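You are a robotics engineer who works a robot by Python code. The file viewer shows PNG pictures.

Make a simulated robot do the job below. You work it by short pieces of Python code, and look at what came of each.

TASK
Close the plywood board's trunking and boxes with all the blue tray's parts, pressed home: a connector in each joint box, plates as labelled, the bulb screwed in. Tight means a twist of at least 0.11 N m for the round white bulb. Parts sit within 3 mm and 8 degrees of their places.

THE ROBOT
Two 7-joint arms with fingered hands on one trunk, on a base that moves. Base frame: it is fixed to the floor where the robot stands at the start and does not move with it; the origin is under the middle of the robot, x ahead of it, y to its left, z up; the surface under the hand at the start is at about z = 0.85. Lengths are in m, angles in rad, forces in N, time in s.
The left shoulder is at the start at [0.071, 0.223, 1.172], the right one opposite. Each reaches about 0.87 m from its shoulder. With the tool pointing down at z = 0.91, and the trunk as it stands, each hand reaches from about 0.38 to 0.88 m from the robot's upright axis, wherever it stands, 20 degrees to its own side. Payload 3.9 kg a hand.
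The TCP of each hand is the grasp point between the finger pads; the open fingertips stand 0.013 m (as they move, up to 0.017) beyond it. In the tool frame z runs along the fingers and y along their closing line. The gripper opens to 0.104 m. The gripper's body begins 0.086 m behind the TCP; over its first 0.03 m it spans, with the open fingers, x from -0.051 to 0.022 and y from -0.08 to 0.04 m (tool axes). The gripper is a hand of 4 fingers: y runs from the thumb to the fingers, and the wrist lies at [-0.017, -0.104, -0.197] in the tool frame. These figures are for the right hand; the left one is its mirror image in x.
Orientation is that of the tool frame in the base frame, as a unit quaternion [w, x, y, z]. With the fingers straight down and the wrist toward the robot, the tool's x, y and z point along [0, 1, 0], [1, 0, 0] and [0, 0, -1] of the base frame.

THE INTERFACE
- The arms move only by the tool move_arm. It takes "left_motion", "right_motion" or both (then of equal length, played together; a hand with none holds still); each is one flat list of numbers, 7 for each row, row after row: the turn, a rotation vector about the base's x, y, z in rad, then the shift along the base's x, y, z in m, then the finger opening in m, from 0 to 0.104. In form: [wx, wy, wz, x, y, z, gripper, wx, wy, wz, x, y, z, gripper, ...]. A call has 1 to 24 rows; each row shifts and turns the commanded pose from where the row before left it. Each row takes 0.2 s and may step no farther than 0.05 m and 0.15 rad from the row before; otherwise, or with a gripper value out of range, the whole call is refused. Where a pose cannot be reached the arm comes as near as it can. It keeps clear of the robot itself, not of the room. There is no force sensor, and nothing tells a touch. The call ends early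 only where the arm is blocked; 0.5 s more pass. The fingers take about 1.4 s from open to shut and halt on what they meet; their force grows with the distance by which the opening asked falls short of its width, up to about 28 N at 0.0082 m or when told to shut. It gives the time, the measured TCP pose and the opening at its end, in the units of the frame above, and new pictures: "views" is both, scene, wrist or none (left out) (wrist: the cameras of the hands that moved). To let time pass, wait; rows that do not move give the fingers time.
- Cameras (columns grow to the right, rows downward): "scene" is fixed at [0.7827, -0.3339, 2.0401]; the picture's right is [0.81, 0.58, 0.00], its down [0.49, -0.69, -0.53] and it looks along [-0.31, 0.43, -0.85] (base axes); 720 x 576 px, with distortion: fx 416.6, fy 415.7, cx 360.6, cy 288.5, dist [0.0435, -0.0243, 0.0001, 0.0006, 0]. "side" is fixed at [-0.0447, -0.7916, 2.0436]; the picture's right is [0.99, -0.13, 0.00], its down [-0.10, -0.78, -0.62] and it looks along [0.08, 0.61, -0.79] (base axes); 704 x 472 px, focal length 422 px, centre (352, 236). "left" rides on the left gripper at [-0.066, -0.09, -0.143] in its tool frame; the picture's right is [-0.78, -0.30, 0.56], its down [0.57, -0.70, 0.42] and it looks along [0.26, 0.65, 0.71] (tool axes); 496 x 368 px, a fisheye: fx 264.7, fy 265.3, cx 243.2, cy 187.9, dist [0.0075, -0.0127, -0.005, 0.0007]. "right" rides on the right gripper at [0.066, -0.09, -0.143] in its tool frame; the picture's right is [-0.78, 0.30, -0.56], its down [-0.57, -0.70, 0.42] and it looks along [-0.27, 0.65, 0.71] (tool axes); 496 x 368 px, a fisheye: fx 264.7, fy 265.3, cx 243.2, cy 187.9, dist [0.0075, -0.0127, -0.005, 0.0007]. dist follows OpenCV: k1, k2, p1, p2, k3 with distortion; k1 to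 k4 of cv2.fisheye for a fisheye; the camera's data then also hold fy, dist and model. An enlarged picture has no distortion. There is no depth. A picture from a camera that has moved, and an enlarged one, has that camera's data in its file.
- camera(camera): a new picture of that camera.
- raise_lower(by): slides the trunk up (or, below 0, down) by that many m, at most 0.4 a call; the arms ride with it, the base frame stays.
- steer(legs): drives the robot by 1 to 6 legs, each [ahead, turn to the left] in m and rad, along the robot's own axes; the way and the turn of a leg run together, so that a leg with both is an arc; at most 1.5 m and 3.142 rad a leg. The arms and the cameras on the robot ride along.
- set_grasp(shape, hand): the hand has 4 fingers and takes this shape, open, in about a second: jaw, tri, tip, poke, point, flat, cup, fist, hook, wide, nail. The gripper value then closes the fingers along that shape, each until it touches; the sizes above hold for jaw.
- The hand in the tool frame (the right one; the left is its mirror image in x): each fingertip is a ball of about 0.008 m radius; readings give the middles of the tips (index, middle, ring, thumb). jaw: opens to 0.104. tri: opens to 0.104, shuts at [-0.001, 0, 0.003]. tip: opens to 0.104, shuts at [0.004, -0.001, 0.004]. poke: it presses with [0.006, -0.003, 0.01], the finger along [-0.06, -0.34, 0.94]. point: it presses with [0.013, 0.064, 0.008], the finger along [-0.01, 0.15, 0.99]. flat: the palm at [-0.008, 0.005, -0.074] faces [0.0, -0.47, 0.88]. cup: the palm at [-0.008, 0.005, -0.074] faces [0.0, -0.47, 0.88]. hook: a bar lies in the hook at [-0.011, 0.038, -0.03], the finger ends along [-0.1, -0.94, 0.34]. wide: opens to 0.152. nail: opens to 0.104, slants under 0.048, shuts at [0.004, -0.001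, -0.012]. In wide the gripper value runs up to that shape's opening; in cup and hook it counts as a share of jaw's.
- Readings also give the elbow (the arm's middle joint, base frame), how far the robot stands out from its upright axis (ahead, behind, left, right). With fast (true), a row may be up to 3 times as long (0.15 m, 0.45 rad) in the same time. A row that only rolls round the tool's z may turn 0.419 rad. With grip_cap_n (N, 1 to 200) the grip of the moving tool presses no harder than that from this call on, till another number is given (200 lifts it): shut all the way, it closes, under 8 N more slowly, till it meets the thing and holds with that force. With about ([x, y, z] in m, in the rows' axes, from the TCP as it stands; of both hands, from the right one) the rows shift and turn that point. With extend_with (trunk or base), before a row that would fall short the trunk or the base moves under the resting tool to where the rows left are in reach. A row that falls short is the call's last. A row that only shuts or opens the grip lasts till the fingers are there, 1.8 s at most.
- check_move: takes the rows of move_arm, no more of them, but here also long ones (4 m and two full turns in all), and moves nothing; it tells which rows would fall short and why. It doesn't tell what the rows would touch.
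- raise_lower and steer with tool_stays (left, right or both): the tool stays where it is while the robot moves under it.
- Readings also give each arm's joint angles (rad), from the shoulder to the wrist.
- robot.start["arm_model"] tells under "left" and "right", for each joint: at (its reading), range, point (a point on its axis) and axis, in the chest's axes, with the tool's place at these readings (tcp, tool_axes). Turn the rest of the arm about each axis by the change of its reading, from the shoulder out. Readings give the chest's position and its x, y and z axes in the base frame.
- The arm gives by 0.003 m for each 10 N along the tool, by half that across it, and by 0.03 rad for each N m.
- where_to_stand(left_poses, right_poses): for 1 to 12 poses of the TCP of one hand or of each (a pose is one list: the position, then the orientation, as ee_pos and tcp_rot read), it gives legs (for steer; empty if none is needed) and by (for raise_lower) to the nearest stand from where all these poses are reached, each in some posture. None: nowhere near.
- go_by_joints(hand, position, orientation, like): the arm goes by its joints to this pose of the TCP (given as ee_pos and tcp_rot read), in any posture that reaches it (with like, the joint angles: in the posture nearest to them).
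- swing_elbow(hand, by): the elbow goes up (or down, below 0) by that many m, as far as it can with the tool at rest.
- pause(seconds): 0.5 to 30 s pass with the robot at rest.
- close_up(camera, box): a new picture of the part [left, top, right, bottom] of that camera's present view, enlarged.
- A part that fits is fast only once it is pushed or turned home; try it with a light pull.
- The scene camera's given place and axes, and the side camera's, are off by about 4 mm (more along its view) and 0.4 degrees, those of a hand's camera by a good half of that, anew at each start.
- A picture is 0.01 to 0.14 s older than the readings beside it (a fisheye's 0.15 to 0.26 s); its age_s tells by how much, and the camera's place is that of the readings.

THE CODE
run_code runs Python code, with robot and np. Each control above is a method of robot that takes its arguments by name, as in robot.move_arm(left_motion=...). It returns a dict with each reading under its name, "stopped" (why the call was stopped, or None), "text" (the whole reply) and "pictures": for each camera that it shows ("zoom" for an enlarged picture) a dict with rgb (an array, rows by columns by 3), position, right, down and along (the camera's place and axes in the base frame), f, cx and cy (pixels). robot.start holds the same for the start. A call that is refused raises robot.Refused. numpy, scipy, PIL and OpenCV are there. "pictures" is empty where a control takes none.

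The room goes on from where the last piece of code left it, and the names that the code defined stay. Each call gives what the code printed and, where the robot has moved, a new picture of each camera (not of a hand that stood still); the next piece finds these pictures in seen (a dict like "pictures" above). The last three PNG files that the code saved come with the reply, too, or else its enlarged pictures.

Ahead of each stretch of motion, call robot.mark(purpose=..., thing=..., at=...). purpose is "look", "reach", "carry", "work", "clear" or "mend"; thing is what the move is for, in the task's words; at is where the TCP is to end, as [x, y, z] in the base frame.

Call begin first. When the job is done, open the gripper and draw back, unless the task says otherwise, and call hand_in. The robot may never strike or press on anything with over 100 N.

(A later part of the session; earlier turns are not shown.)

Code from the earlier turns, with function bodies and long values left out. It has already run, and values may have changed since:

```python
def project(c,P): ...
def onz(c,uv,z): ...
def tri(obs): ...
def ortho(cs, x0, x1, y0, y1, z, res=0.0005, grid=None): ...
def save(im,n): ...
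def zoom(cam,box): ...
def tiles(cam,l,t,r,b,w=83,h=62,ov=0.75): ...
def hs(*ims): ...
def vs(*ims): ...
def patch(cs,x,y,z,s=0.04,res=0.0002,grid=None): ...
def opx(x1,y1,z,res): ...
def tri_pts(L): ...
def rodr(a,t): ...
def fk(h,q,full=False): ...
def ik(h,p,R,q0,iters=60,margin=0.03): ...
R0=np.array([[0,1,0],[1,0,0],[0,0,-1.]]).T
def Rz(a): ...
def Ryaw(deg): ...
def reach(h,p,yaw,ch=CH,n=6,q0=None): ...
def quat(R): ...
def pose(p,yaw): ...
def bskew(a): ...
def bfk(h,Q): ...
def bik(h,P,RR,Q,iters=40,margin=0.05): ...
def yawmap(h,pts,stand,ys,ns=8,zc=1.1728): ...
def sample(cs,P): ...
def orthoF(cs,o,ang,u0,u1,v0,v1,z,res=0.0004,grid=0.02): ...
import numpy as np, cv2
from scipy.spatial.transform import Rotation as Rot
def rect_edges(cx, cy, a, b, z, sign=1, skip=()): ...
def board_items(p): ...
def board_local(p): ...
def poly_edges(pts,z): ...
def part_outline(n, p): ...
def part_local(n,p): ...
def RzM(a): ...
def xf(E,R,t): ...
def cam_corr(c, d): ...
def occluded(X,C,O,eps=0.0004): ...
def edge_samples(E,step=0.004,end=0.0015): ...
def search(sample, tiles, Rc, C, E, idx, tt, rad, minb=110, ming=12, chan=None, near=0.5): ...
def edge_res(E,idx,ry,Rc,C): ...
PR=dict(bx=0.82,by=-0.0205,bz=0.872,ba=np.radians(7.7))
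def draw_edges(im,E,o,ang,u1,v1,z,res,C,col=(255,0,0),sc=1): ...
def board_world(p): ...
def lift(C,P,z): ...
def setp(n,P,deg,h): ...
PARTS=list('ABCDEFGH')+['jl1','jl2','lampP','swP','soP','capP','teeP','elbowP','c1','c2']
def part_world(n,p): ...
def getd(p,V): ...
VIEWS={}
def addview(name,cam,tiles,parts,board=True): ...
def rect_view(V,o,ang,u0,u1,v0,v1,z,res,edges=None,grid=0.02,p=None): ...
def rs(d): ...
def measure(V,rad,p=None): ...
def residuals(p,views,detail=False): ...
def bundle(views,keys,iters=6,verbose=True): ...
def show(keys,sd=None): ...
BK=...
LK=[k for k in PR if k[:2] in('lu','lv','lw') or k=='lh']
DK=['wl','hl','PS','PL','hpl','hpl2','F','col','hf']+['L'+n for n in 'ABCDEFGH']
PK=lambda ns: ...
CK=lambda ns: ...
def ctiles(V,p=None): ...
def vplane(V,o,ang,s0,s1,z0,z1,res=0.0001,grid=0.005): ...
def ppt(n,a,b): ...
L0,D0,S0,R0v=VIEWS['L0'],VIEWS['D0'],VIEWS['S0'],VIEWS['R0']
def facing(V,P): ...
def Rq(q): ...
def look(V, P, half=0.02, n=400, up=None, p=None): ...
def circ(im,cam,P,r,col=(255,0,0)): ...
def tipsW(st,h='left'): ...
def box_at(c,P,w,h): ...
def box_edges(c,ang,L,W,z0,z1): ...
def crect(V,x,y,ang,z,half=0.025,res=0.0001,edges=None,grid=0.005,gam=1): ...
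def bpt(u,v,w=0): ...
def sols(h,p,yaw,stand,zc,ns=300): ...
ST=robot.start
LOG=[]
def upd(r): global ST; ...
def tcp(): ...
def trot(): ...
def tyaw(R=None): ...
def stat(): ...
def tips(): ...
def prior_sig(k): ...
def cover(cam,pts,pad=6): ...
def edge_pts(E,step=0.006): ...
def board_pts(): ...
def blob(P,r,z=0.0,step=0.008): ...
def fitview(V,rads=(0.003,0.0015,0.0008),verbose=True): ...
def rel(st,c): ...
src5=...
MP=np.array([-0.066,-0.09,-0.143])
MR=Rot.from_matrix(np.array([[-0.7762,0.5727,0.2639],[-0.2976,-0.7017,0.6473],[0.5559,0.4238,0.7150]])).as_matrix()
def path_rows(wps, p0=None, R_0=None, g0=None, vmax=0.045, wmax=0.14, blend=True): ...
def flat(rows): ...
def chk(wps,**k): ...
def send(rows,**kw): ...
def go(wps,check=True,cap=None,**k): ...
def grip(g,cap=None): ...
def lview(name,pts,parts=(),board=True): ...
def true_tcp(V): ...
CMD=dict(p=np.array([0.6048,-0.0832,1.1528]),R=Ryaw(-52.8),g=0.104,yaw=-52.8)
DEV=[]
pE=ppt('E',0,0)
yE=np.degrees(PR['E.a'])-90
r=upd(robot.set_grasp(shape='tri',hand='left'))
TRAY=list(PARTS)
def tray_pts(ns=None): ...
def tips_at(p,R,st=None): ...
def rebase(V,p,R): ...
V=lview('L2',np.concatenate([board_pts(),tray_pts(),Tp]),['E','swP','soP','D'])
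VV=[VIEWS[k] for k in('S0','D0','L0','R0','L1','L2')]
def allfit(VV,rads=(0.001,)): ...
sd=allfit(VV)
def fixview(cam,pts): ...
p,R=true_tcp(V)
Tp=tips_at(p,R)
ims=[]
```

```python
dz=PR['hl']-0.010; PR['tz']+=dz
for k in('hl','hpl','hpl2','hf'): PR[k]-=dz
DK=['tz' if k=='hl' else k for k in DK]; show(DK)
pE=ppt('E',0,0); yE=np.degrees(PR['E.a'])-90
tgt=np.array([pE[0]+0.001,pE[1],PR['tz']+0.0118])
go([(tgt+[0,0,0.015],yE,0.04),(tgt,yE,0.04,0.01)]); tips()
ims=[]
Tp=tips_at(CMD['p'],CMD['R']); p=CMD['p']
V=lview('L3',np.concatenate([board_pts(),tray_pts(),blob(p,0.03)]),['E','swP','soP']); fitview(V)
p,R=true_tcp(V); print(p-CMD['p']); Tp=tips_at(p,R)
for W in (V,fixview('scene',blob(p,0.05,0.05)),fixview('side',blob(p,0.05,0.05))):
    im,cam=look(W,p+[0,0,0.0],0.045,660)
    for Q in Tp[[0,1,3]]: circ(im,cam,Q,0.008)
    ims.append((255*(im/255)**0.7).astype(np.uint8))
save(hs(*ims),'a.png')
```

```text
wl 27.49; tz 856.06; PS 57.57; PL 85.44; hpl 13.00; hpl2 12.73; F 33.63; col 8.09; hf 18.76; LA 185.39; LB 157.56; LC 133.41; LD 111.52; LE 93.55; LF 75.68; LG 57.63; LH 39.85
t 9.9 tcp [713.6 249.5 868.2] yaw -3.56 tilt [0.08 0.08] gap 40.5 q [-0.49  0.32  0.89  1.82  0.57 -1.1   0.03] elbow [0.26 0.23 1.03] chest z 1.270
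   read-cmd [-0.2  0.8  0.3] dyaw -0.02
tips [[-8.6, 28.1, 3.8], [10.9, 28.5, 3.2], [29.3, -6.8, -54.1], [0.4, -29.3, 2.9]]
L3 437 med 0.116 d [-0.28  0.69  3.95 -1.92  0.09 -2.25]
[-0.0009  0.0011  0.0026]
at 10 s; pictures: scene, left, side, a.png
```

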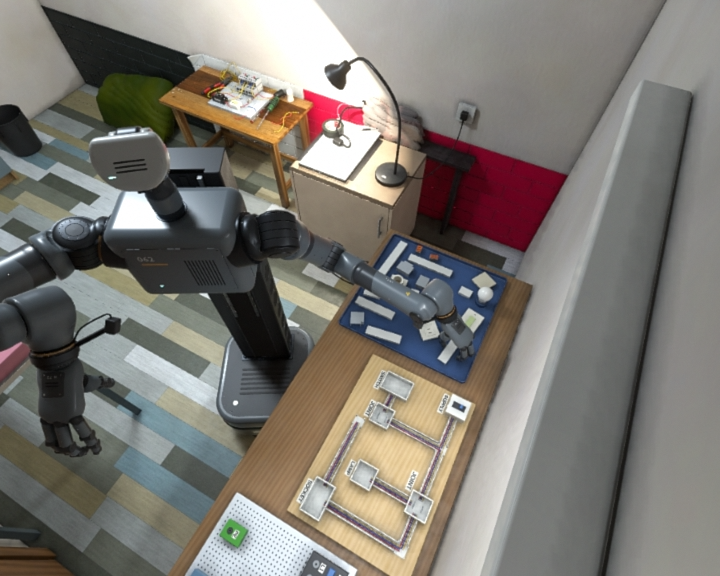

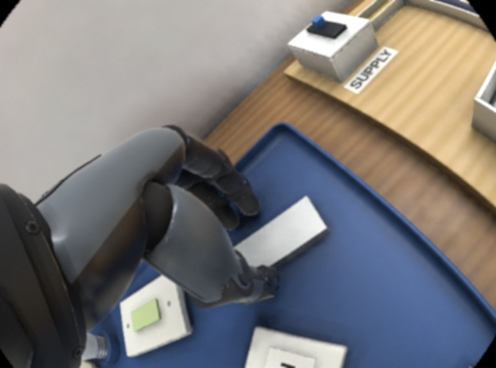

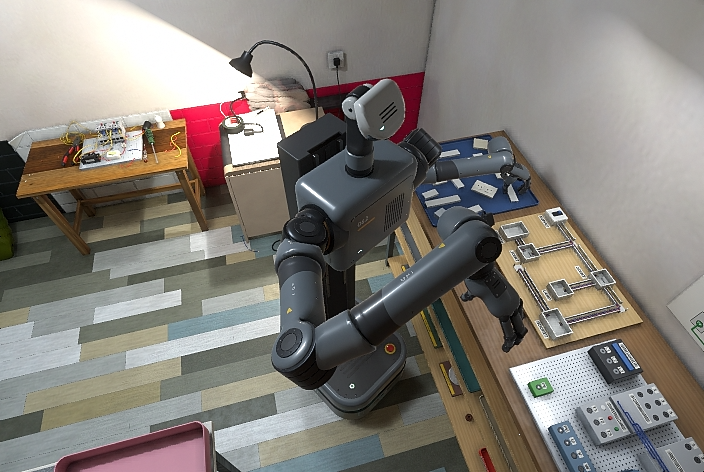

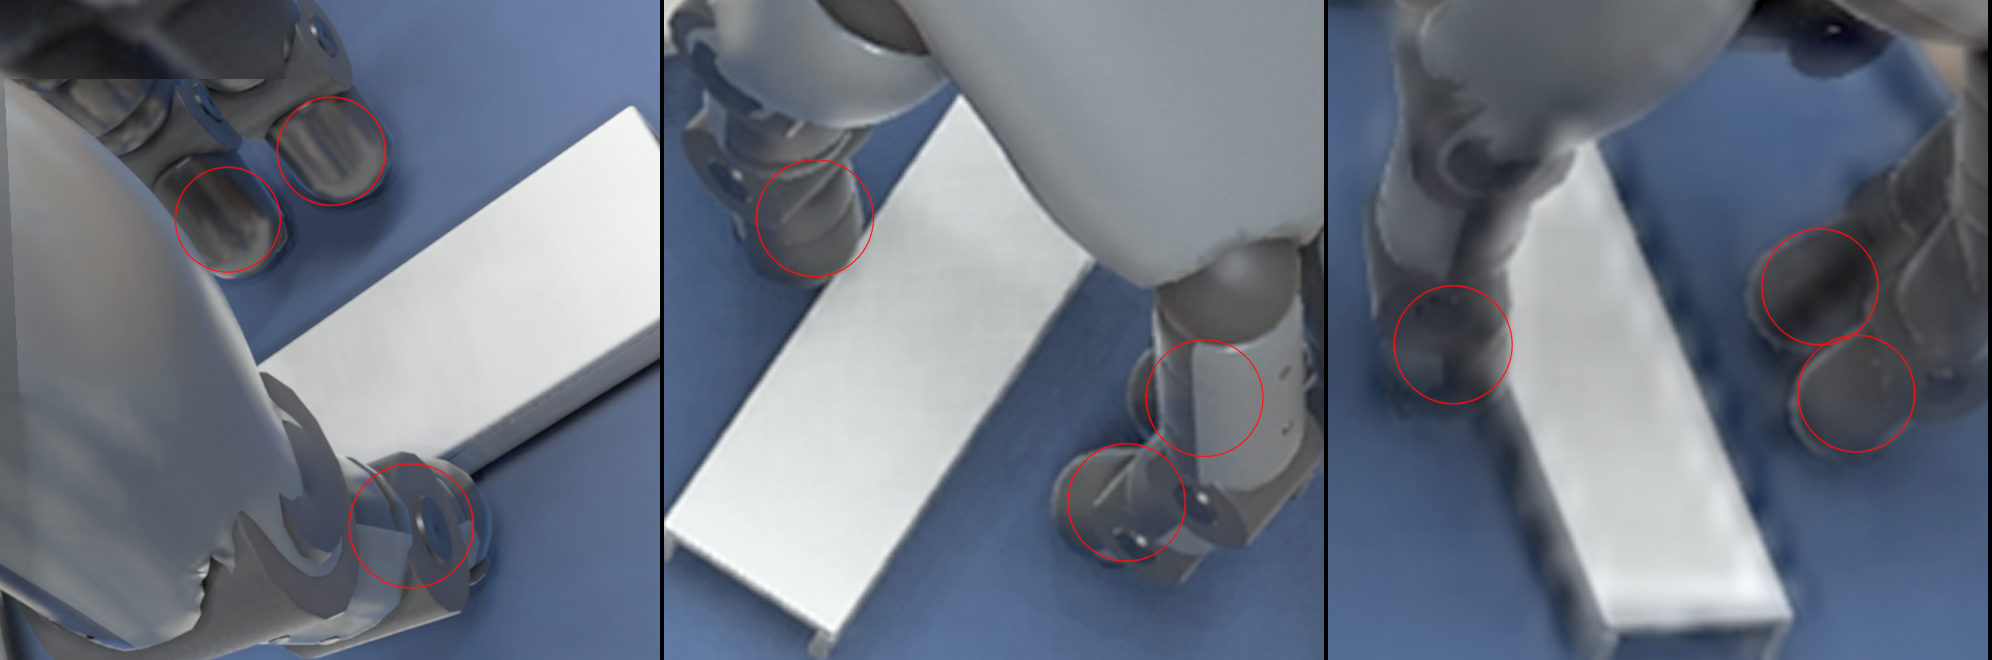

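```python
def overlay(V,P,half,n,E,col=(255,0,0),gam=0.8,pts=False):
    im,cam=look(V,P,half,n); im=(255*(im/255)**gam).astype(np.uint8)
    for e in E:
        if min((e[0]-cam['position'])@cam['along'],(e[1]-cam['position'])@cam['along'])<0.03: continue
        a,b=project(cam,e[:2]); 
        if max(np.abs(a).max(),np.abs(b).max())<2e4: cv2.line(im,tuple(int(v*16) for v in a),tuple(int(v*16) for v in b),col,1,cv2.LINE_AA,4)
    if pts:
        Rc,C=cam_corr(V['tiles'][0],getd(PR,V))
        for o in V['obs']:
            for uv in project(cam,C+o[2]@Rc.T): 
                if np.abs(uv).max()<1e4: cv2.circle(im,tuple(int(v*16) for v in uv),32,(0,200,0),1,cv2.LINE_AA,4)
    return im
VV=[VIEWS[k] for k in('S0','D0','L0','R0','L1','L2','L3')]
sd=allfit(VV); show(BK[:4]+['tz'],sd); show(CK(['left','L0','L1','L2','L3']),sd)
det=residuals(PR,VV[-2:],True); print({k:(len(r),round(1e3*np.median(np.abs(r)),2)) for k,r in det.items()})
Eall=np.concatenate([board_world(PR)[0]]+[part_world(n,PR) for n in TRAY])
save(overlay(VIEWS['L3'],np.array([0.72,0.19,0.87]),0.17,1300,Eall,pts=True),'a.png')
```

```text
{'S0': (1796, 0.04), 'D0': (1350, 0.041), 'L0': (930, 0.055), 'R0': (848, 0.041), 'L1': (978, 0.04), 'L2': (281, 0.106), 'L3': (436, 0.108)}
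bx 827.96(1.47); by -21.56(1.24); bz 863.58(2.02); ba 7.72(0.09); tz 853.97(2.02)
left.0 -0.36(1.17); left.1 -0.31(1.06); left.2 -0.43(1.37); left.3 -2.60(1.21); left.4 -0.84(1.15); left.5 0.76(1.68); L0.0 0.50(0.81); L0.1 -0.63(0.86); L0.2 0.21(0.77); L0.3 -0.33(0.61); L0.4 -0.25(0.64); L0.5 0.20(0.61); L1.0 1.10(0.84); L1.1 -1.04(0.86); L1.2 -0.09(0.78); L1.3 0.98(0.67); L1.4 0.03(0.74); L1.5 0.93(0.65); L2.0 -1.38(0.85); L2.1 1.14(0.98); L2.2 -3.14(0.81); L2.3 0.12(0.52); L2.4 0.21(0.51); L2.5 0.08(0.54); L3.0 -0.28(0.86); L3.1 0.49(0.92); L3.2 2.96(0.77); L3.3 -1.20(0.53); L3.4 -0.13(0.50); L3.5 -1.17(0.58)
{('L2', 'board'): (227, np.float64(0.1)), ('L2', 'E'): (5, np.float64(0.07)), ('L2', 'swP'): (31, np.float64(0.15)), ('L2', 'soP'): (18, np.float64(0.1)), ('L3', 'board'): (371, np.float64(0.11)), ('L3', 'swP'): (46, np.float64(0.09)), ('L3', 'soP'): (19, np.float64(0.26))}
at 10 s; pictures: a.png
```

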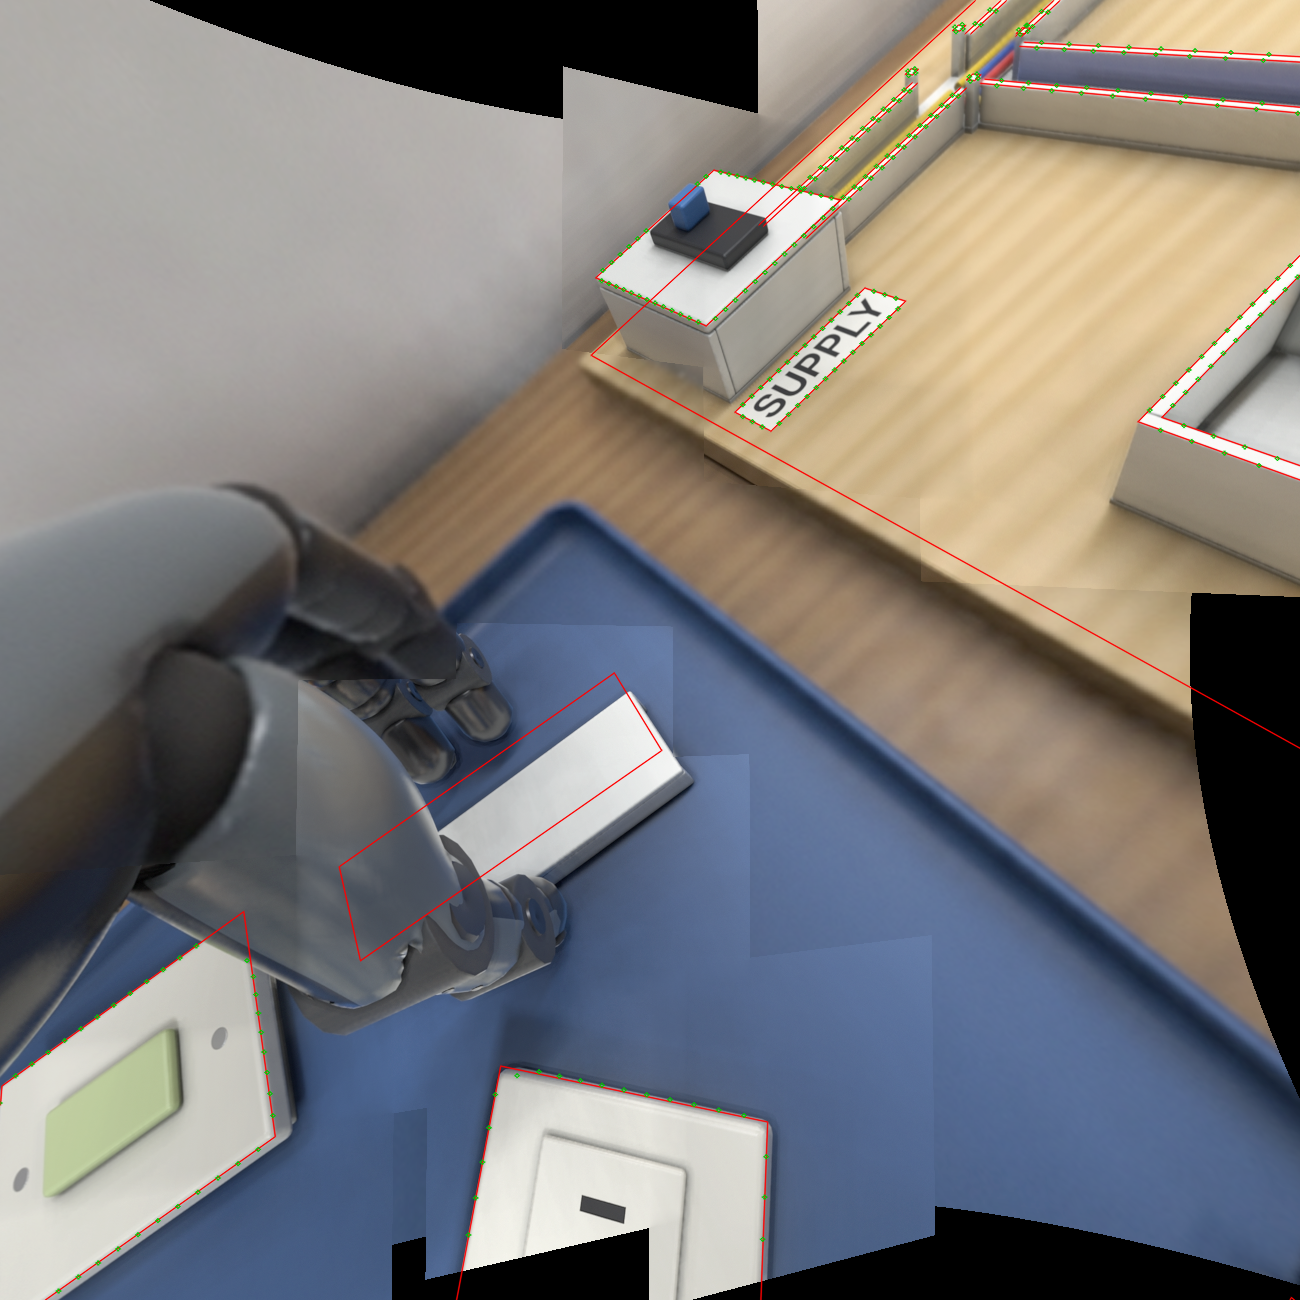

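```python
P=ppt('E',0,0)+[0,0,0.865]
Ws=fixview('scene',blob(P,0.06,0.0)); Wd=fixview('side',blob(P,0.06,0.0))
Ee=np.concatenate([part_world(n,PR) for n in TRAY])
save(vs(hs(overlay(S0,P,0.07,500,Ee),overlay(L0,P,0.07,500,Ee),overlay(VIEWS['L2'],P,0.07,500,Ee)),hs(overlay(Ws,P,0.07,500,Ee),overlay(Wd,P,0.07,500,Ee),overlay(VIEWS['L3'],P,0.07,500,Ee))),'a.png')
show(PK(['E']))
```

```text
E.x 714.80; E.y 249.24; E.a 86.44
at 10 s; pictures: a.png
```

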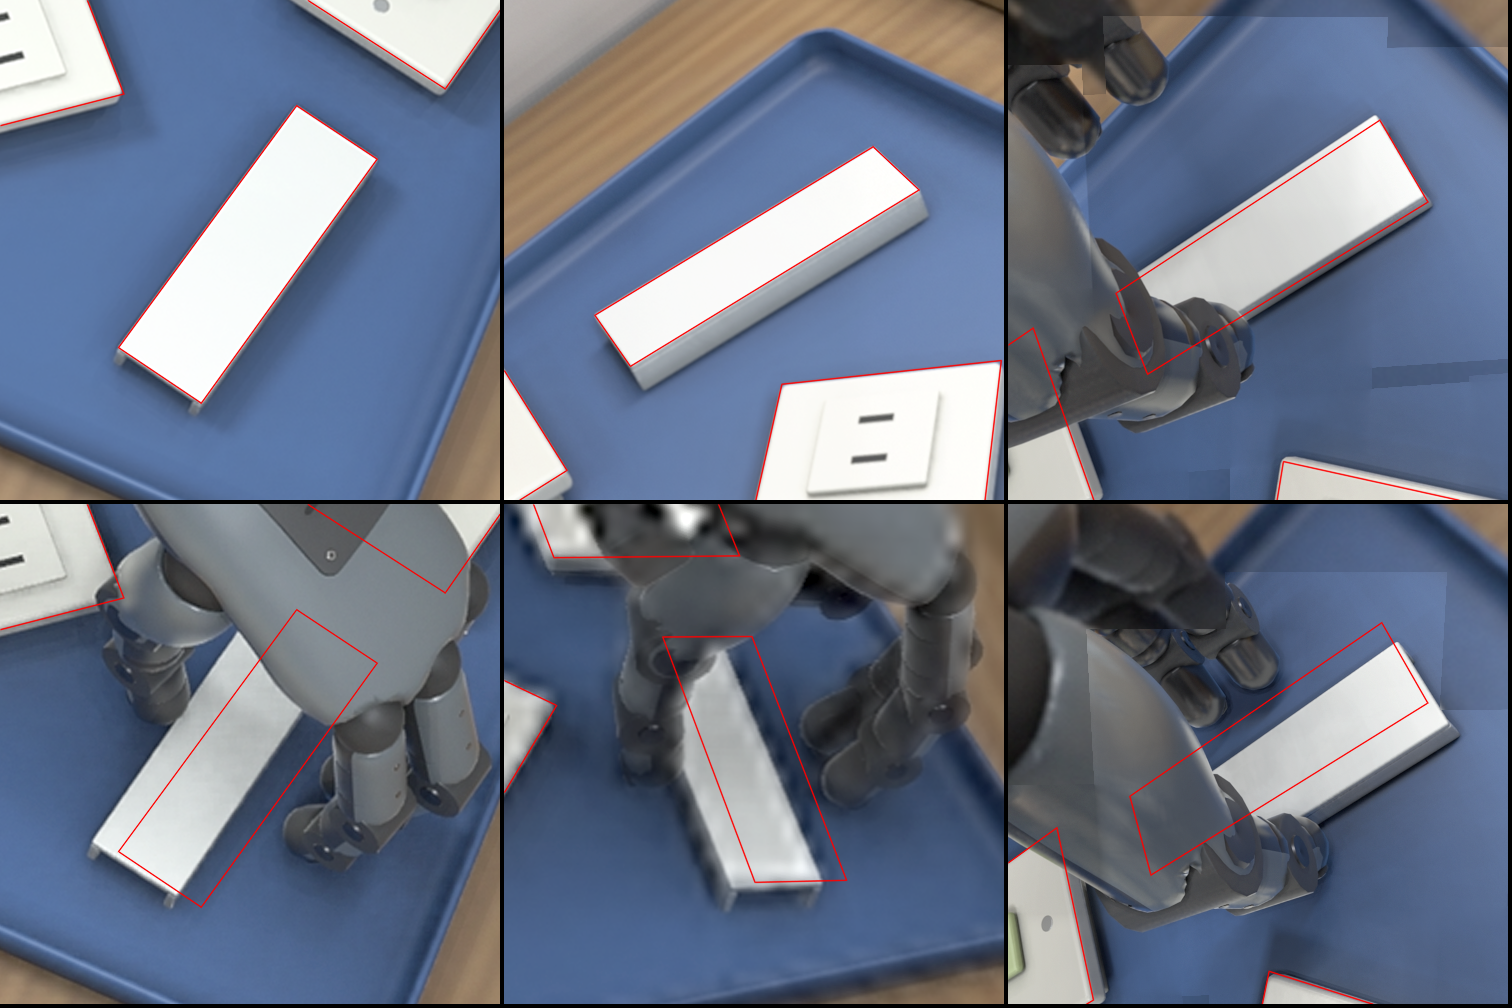

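```python
VIEWS['L3']['parts']=['swP','soP']
V=VIEWS['L2']
for k in CK(['L2']): PR[k]=0.0
V['board']=False; fitview(V,(0.004,0.002,0.001)); V['board']=True; fitview(V,(0.002,0.001))
sd=allfit(VV,(0.0015,0.001)); show(BK[:4]+['tz'],sd); show(CK(['left','L0','L1','L2','L3']),sd)
det=residuals(PR,VV[-2:],True); print({k:(len(r),round(1e3*np.median(np.abs(r)),2)) for k,r in det.items()})
for k in('L1','L2','L3'):
    p,R=true_tcp(VIEWS[k]); print(k,(p-VIEWS[k]['cmd'][0])*1e3,Rot.from_matrix(R@VIEWS[k]['cmd'][1].T).as_rotvec()*1e3)
print(CMD['p'], LOG[-1]['text'])
Eall=np.concatenate([board_world(PR)[0]]+[part_world(n,PR) for n in TRAY])
save(overlay(VIEWS['L2'],np.array([0.70,0.19,0.87]),0.22,1300,Eall,pts=True),'a.png')
```

```text
L2 110 med 0.085 d [ 0.01  2.71  1.38  0.62  1.71 -1.13]
L2 642 med 0.076 d [-2.03  6.54  1.56 -0.25  1.06 -1.27]
{'S0': (1796, 0.042), 'D0': (1351, 0.041), 'L0': (933, 0.057), 'R0': (850, 0.044), 'L1': (983, 0.042), 'L2': (639, 0.073), 'L3': (436, 0.107)}
{'S0': (1796, 0.041), 'D0': (1350, 0.041), 'L0': (934, 0.057), 'R0': (848, 0.044), 'L1': (978, 0.041), 'L2': (642, 0.071), 'L3': (440, 0.107)}
bx 829.74(1.47); by -21.48(1.24); bz 862.23(2.02); ba 7.72(0.09); tz 852.59(2.02)
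left.0 -0.53(1.17); left.1 1.03(1.05); left.2 0.72(1.36); left.3 -3.13(1.21); left.4 -0.59(1.15); left.5 1.78(1.68); L0.0 0.68(0.81); L0.1 -1.91(0.84); L0.2 -0.92(0.76); L0.3 -0.33(0.60); L0.4 -0.19(0.64); L0.5 0.33(0.61); L1.0 1.21(0.83); L1.1 -2.41(0.84); L1.2 -1.24(0.77); L1.3 0.88(0.67); L1.4 -0.03(0.74); L1.5 0.87(0.65); L2.0 -1.81(0.82); L2.1 5.17(0.86); L2.2 0.41(0.76); L2.3 -0.06(0.51); L2.4 0.62(0.50); L2.5 -0.63(0.53); L3.0 -0.16(0.85); L3.1 -0.70(0.91); L3.2 1.85(0.77); L3.3 -1.02(0.52); L3.4 -0.50(0.50); L3.5 -0.47(0.57)
{('L2', 'board'): (532, np.float64(0.07)), ('L2', 'E'): (27, np.float64(0.02)), ('L2', 'swP'): (36, np.float64(0.12)), ('L2', 'soP'): (29, np.float64(0.02)), ('L2', 'D'): (18, np.float64(0.1)), ('L3', 'board'): (375, np.float64(0.1)), ('L3', 'swP'): (46, np.float64(0.1)), ('L3', 'soP'): (19, np.float64(0.2))}
L1 [ 0.1429 -0.669  -0.8322] [-1.7843 -2.0248  1.2344]
L2 [-1.3973 -0.2122 -0.3451] [-2.5405  4.6356 -1.4788]
L3 [0.4124 0.522  1.2048] [ 1.7481  0.1023 -0.9367]
[0.7138 0.2487 0.8679] time: 9.9
left_ee_pos: [0.7136, 0.2495, 0.8682]
left_tcp_rot: [-0.001, 0.729, 0.685, 0.0]
left_finger_gap: 0.0405
left_shape: tri
left_fingertips: [[-0.0086, 0.0281, 0.0038], [0.0109, 0.0285, 0.0032], [0.0293, -0.0068, -0.0541], [0.0004, -0.0293, 0.0029]]
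left_joint angles: [-0.487, 0.323, 0.888, 1.824, 0.567, -1.1, 0.03]
left_elbow: [0.2637, 0.2254, 1.0298]
right_ee_pos: [0.2808, -0.441, 1.2784]
right_tcp_rot: [0.0, 0.948, 0.318, 0.0]
right_finger_gap: 0.1037
right_shape: jaw
right_fingertips: [[0.0122, 0.0592, 0.003], [-0.011, 0.0601, 0.0041], [-0.0351, 0.0602, -0.0001], [0.0003, -0.0605, 0.0007]]
right_joint angles: [1.513, 1.073, -0.764, 1.927, -1.824, 1.766, -2.047]
right_elbow: [-0.0816, -0.5084, 1.3523]
left joints allow a turn about the tool's z of: [3.142, -3.316]
trunk travel left (down, up): [-0.723, 0.217]
robot x, y, heading: [0.0427, -0.0198, -0.925]
stands out: [0.559, 0.238, 0.763, 0.467]
chest position: [0.0377, -0.0189, 1.2704]
chest axes: [[0.6049, -0.7963, 0.0001], [0.7963, 0.6049, 0.0002], [-0.0002, -0.0001, 1.0]]
at 10 s; pictures: a.png
```

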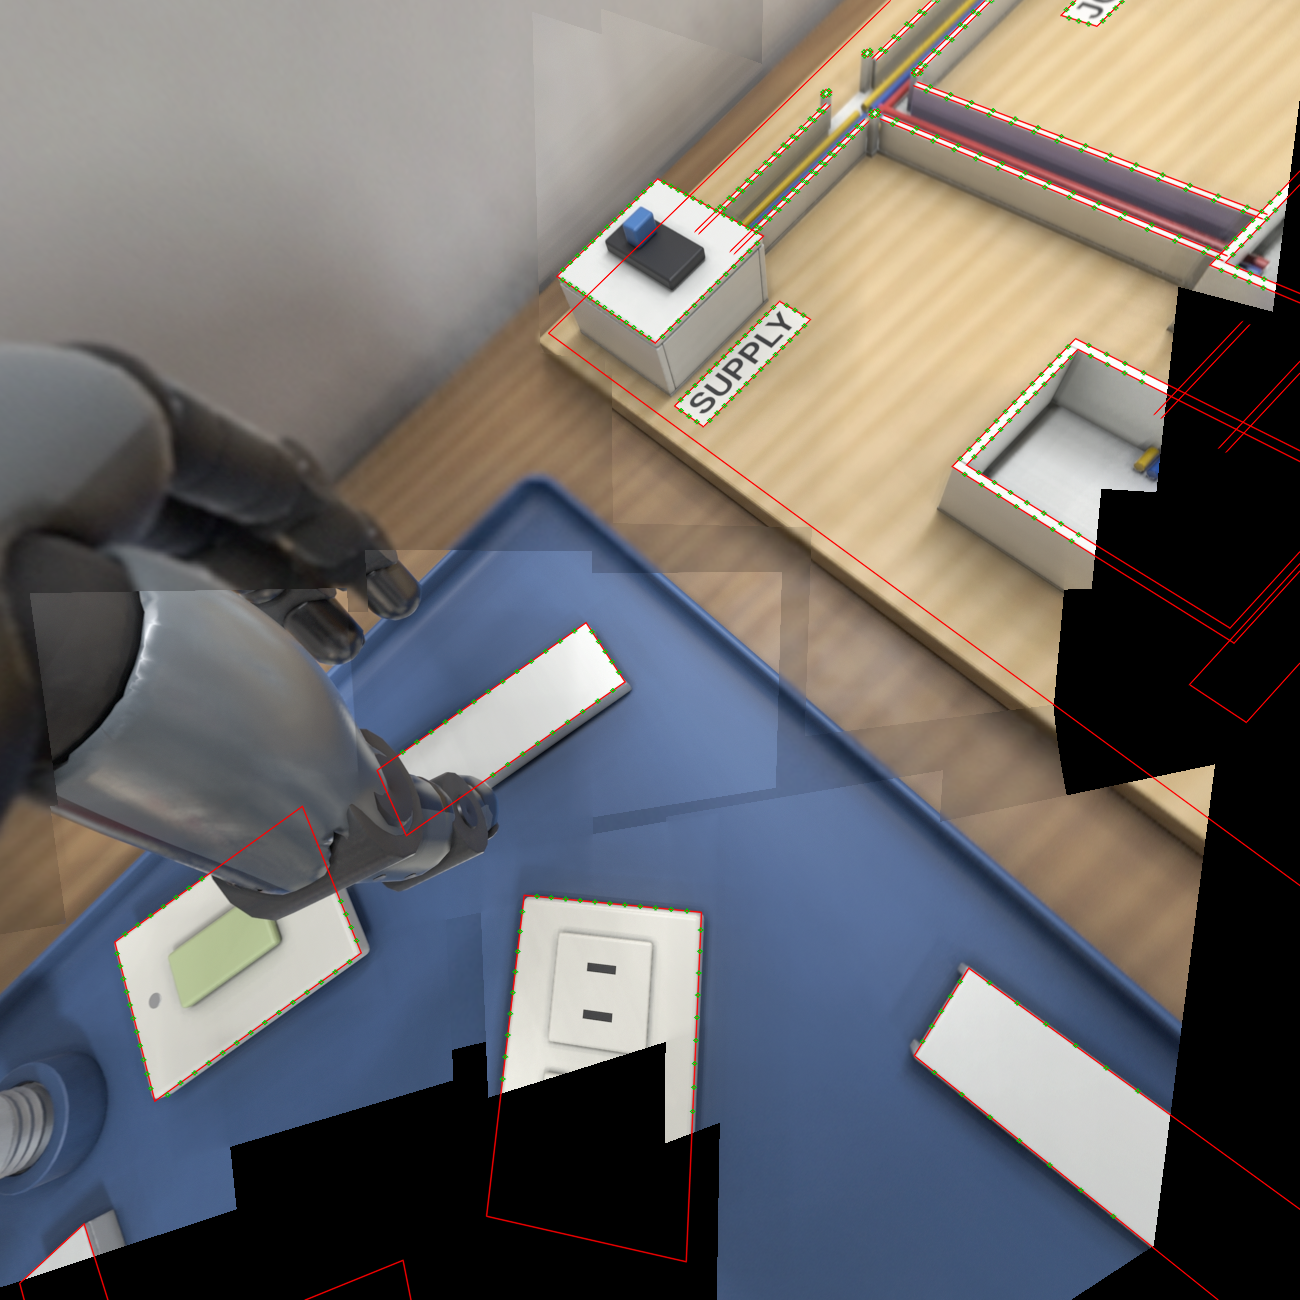

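```python
src6=r'''
def getd(p,V):
    d=np.array([p['%s.%d'%(V['cam'],i)] for i in range(6)])
    if V['name']+'.0' in p:
        e=np.array([p['%s.%d'%(V['name'],i)] for i in range(6)])
        if 'cmd' in V: e[3:]+=np.cross(e[:3],MR.T@MP)
        d=d+e
    return d
def prior_sig(k):
    a,_,b=k.partition('.')
    if b in list('012345'):
        i=int(b)
        if a in('scene','side'): return [0.007,0.007,0.007,0.004,0.004,0.012][i]
        if a in('left','right'): return [0.004,0.004,0.004,0.0022,0.0022,0.004][i]
        if a in('L0','R0'): return [0.0015,0.0015,0.0015,0.0012,0.0012,0.0012][i]
        return [0.003,0.003,0.003,0.0007,0.0007,0.0007][i]
    return None
'''
old={k:getd(PR,VIEWS[k]) for k in('L1','L2','L3')}
exec(src6)
for k in old:
    e=old[k]-np.array([PR['left.%d'%i] for i in range(6)]); e[3:]-=np.cross(e[:3],MR.T@MP)
    for i in range(6): PR['%s.%d'%(k,i)]=e[i]
sd=allfit(VV,(0.001,)); show(BK[:4]+['tz','vE'],sd); show(CK(['left','scene','side']),sd)
for k in('L1','L2','L3'):
    p,R=true_tcp(VIEWS[k]); print(k,(p-VIEWS[k]['cmd'][0])*1e3,Rot.from_matrix(R@VIEWS[k]['cmd'][1].T).as_rotvec()*1e3)
p,R=true_tcp(VIEWS['L3']); Tp=tips_at(p,R); ims=[]
for W in (VIEWS['L3'],Ws,Wd):
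    im,cam=look(W,p+[0,0,0.0],0.045,660)
    for Q in Tp[[0,1,3]]: circ(im,cam,Q,0.008)
    ims.append((255*(im/255)**0.6).astype(np.uint8))
save(hs(*ims),'a.png')
```

```text
{'S0': (1796, 0.041), 'D0': (1350, 0.04), 'L0': (934, 0.058), 'R0': (848, 0.045), 'L1': (977, 0.041), 'L2': (642, 0.07), 'L3': (438, 0.106)}
bx 830.32(1.38); by -21.29(1.19); bz 861.84(2.02); ba 7.70(0.10); tz 852.20(2.02); vE -257.15(0.54)
left.0 -0.09(1.41); left.1 0.42(1.34); left.2 0.59(1.56); left.3 -3.27(1.19); left.4 -0.35(1.12); left.5 2.20(1.63); scene.0 1.11(0.52); scene.1 2.59(1.08); scene.2 -2.08(1.49); scene.3 0.79(1.56); scene.4 4.10(1.40); scene.5 -15.98(2.65); side.0 -2.20(0.40); side.1 -0.70(1.09); side.2 -0.26(1.36); side.3 2.33(1.89); side.4 5.40(1.57); side.5 -2.49(2.99)
L1 [-0.0297 -0.4238 -0.7228] [-1.4572 -1.5847  0.7097]
L2 [-1.0463 -0.1504 -0.3517] [-3.0579  6.2176 -2.1261]
L3 [0.686  0.5311 1.178 ] [ 1.5792  0.9437 -1.446 ]
at 10 s; pictures: a.png
```

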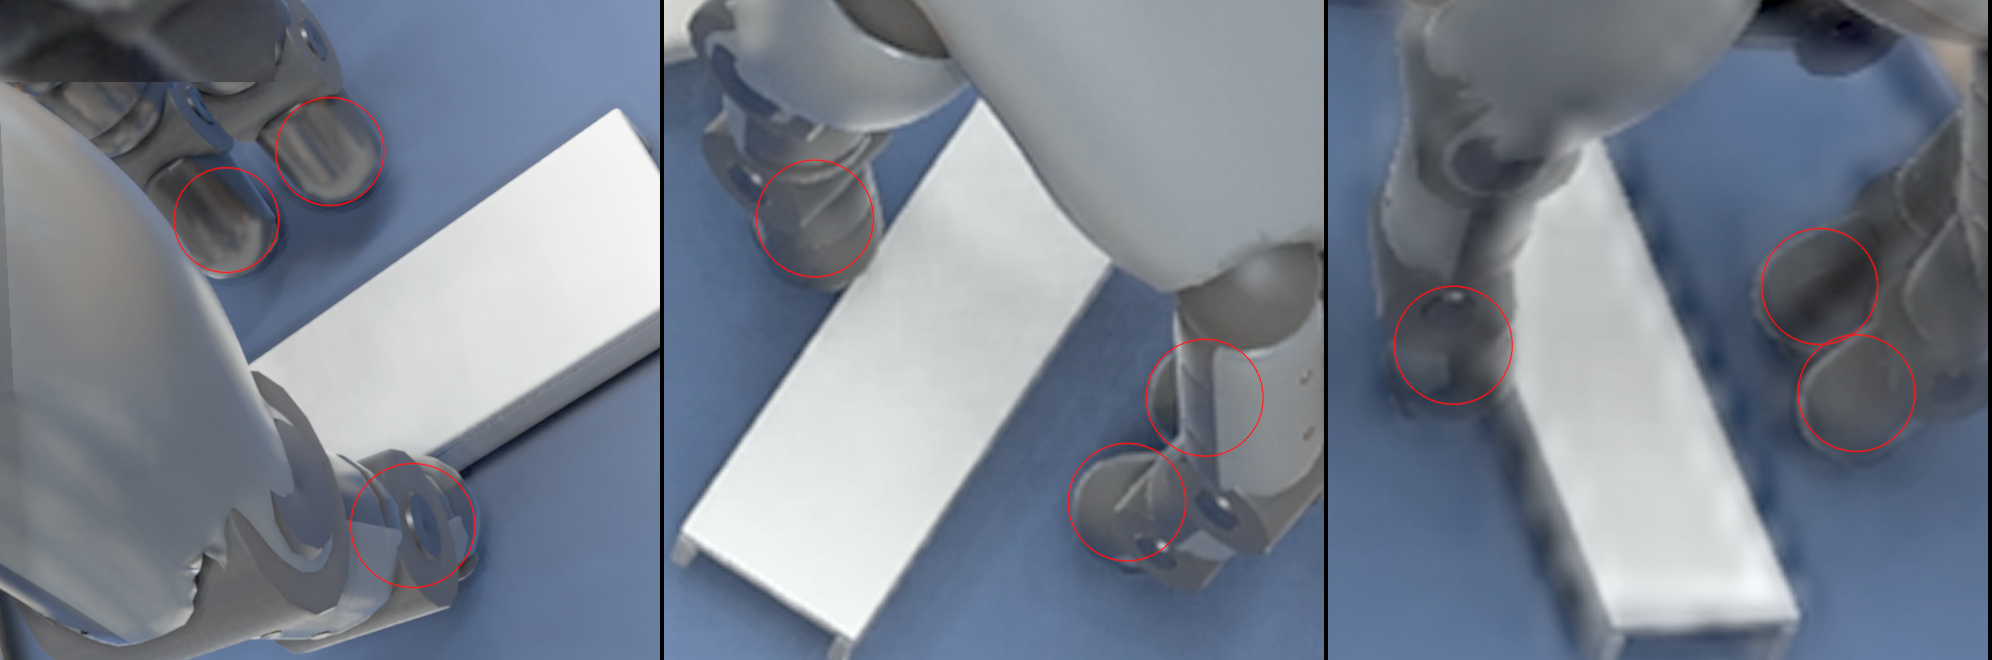

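```python
def dv(V):
    p,R=true_tcp(V); print(V['name'],'seen-cmd',((p-V['cmd'][0])*1e3).round(2),'rot',(Rot.from_matrix(R@V['cmd'][1].T).as_rotvec()*1e3).round(1))
PT=np.concatenate([board_pts(),tray_pts(),blob(CMD['p'],0.03)])
V=lview('L4',PT,['swP','soP']); fitview(V); dv(V); print(V['tiles'][0]['age_s'],V['rep'],VIEWS['L3']['rep'])
r=upd(robot.pause(seconds=0.5)); stat(); tips()
V=lview('L5',PT,['swP','soP']); fitview(V); dv(V); print(V['tiles'][0]['age_s'],V['rep'])
```

```text
L4 439 med 0.108 d [-0.53  0.3   2.29 -1.3  -0.62 -0.26]
L4 seen-cmd [0.68 0.55 1.17] rot [ 1.5  1.1 -1.5]
0.216 [0.6192 0.187  1.0105] [0.6192 0.187  1.0105]
t 10.4 tcp [713.6 249.6 868.1] yaw -3.56 tilt [0.08 0.08] gap 40.5 q [-0.49  0.32  0.89  1.83  0.56 -1.1   0.03] elbow [0.26 0.23 1.03] chest z 1.270
tips [[-8.6, 28.1, 3.8], [10.9, 28.5, 3.2], [29.3, -6.8, -54.1], [0.4, -29.3, 2.9]]
L5 427 med 0.130 d [-0.07 -0.99  2.17 -0.14  0.38  1.29]
L5 seen-cmd [ 0.65  0.63 -1.01] rot [ 2.1 -0.1 -1.1]
0.224 [0.6191 0.187  1.0104]
at 10 s; pictures: scene, side, 200_zoom.png, 201_zoom.png, 202_zoom.png
```

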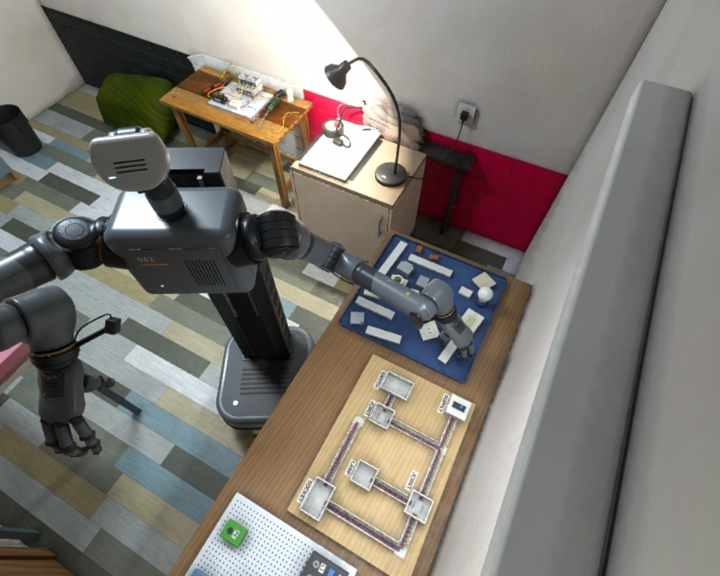

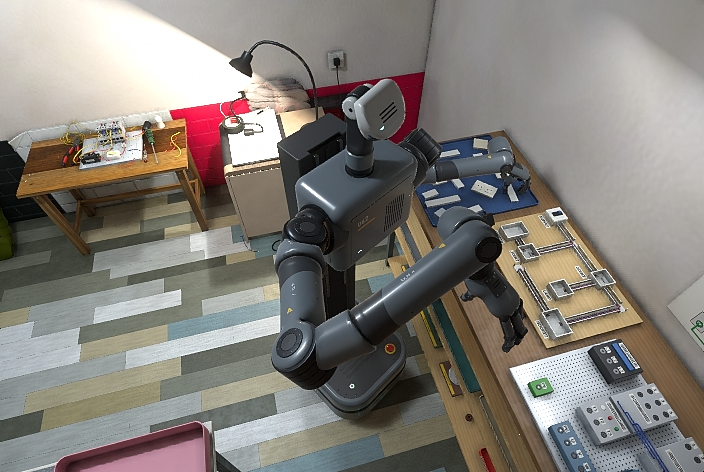

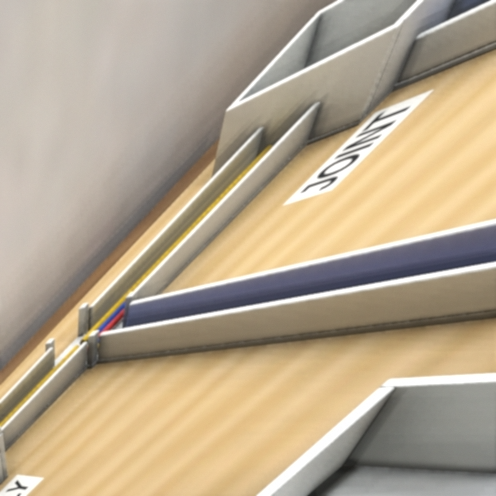

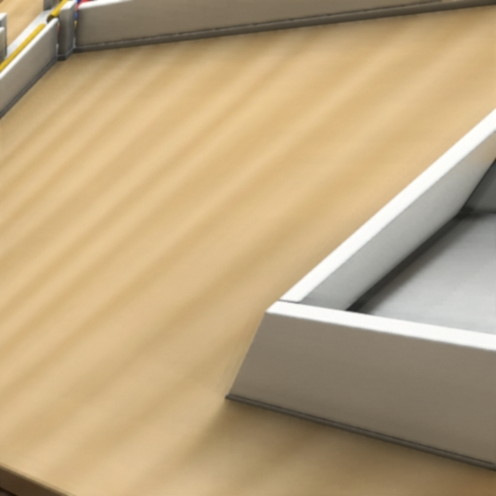

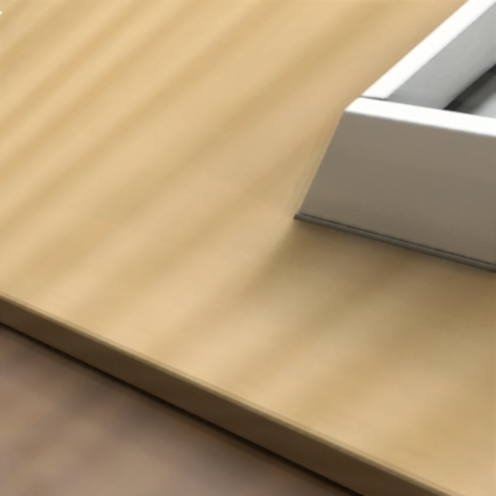

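```python
LOOSE={'L2','L3','L4'}
_ps=prior_sig
def prior_sig(k):
    s=_ps(k)
    return s*6 if (s and k.partition('.')[0] in LOOSE) else s
VV=[VIEWS[k] for k in('S0','D0','L0','R0','L1','L2','L5')]
sd=allfit(VV,(0.001,)); show(BK[:4]+['tz','vE'],sd); show(CK(['left','scene','side']),sd)
for k in('L1','L2','L5'): dv(VIEWS[k])
V=VIEWS['L5']; p,R=true_tcp(V); Tp=tips_at(p,R); ims=[]
Ws=fixview('scene',blob(p,0.06,0.0)); Wd=fixview('side',blob(p,0.06,0.0))
for W in (V,Ws,Wd):
    im,cam=look(W,p+[0,0,0.0],0.045,660)
    for Q in Tp[[0,1,3]]: circ(im,cam,Q,0.008)
    ims.append((255*(im/255)**0.6).astype(np.uint8))
save(hs(*ims),'a.png'); print(p,Tp)
```

```text
{'S0': (1795, 0.041), 'D0': (1350, 0.04), 'L0': (933, 0.058), 'R0': (848, 0.045), 'L1': (977, 0.041), 'L2': (643, 0.07), 'L5': (426, 0.127)}
bx 828.65(1.46); by -21.37(1.23); bz 863.48(2.05); ba 7.69(0.10); tz 853.83(2.05); vE -256.36(0.55)
left.0 0.37(1.48); left.1 -0.69(1.41); left.2 0.50(1.62); left.3 -2.58(1.22); left.4 -0.45(1.15); left.5 1.96(1.66); scene.0 1.13(0.52); scene.1 2.61(1.10); scene.2 -1.95(1.52); scene.3 0.09(1.59); scene.4 3.80(1.44); scene.5 -13.38(2.69); side.0 -2.22(0.41); side.1 -0.63(1.11); side.2 -0.17(1.38); side.3 2.93(1.90); side.4 4.64(1.59); side.5 0.62(3.03)
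L1 seen-cmd [-0.17 -0.18 -0.39] rot [-1.  -0.5  0.3]
L2 seen-cmd [-1.82 -0.31  0.67] rot [-3.7  7.6 -2.6]
L5 seen-cmd [-0.11  0.44  0.17] rot [ 1.5  0.9 -1.6]
[0.7137 0.2492 0.868 ] [[0.7412 0.2388 0.8642]
 [0.7428 0.2583 0.8648]
 [0.7088 0.2788 0.9222]
 [0.6845 0.2514 0.8652]]
at 10 s; pictures: a.png
```

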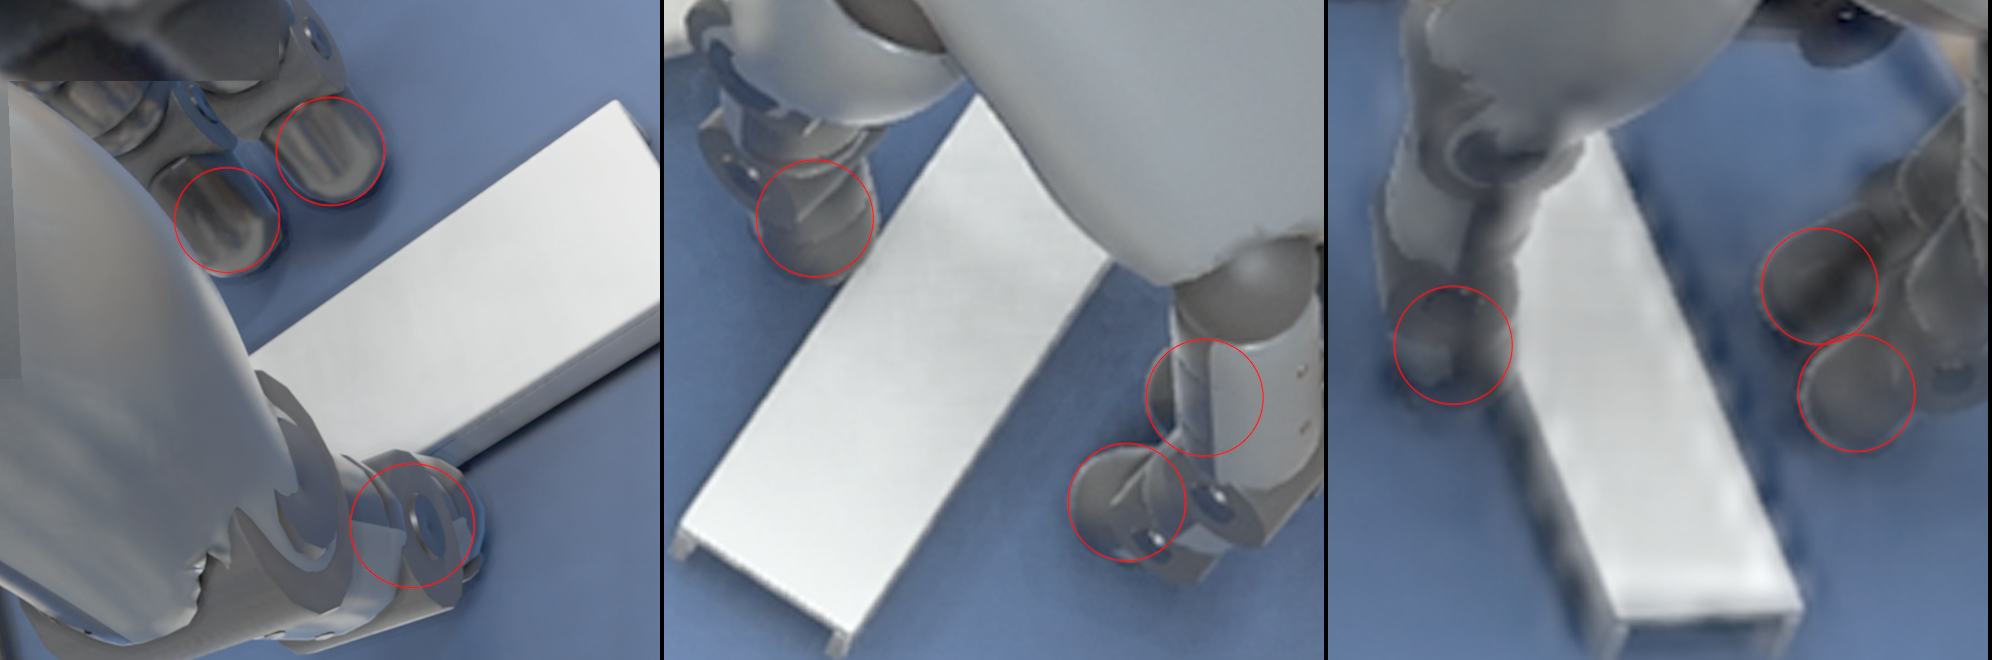

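```python
send([[0,0,0,-0.002,0,-0.0023,0.04],[0,0,0,0,0,0,0.04],[0,0,0,0,0,0,0.0],[0,0,0,0,0,0,0.0]],grip_cap_n=15); stat(); tips()
V=lview('L6',np.concatenate([board_pts(),tray_pts(),blob(CMD['p'],0.03)]),['swP','soP']); fitview(V); dv(V)
p,R=true_tcp(V); Tp=tips_at(p,R); ims=[]
Ws=fixview('scene',blob(p,0.06,0.0)); Wd=fixview('side',blob(p,0.06,0.0))
for W in (V,Ws,Wd):
    im,cam=look(W,p+[0,0,0.0],0.055,660)
    for Q in Tp[[0,1,3]]: circ(im,cam,Q,0.008)
    ims.append((255*(im/255)**0.7).astype(np.uint8))
save(hs(*ims),'a.png')
```

```text
t 12.4 tcp [710.6 248.2 865.9] yaw -3.56 tilt [0.08 0.08] gap 24.5 q [-0.49  0.31  0.89  1.83  0.56 -1.1   0.03] elbow [0.26 0.23 1.03] chest z 1.270
tips [[-8.2, 17.5, 3.8], [10.8, 18.1, 3.4], [30.6, -7.1, -57.0], [0.5, -21.4, 1.7]]
L6 431 med 0.103 d [ 0.37  0.12  1.46 -0.42 -0.36 -1.24]
L6 seen-cmd [-0.44 -0.18  1.27] rot [ 0.8  0.1 -1.3]
at 12 s; pictures: scene, left, side, a.png
```

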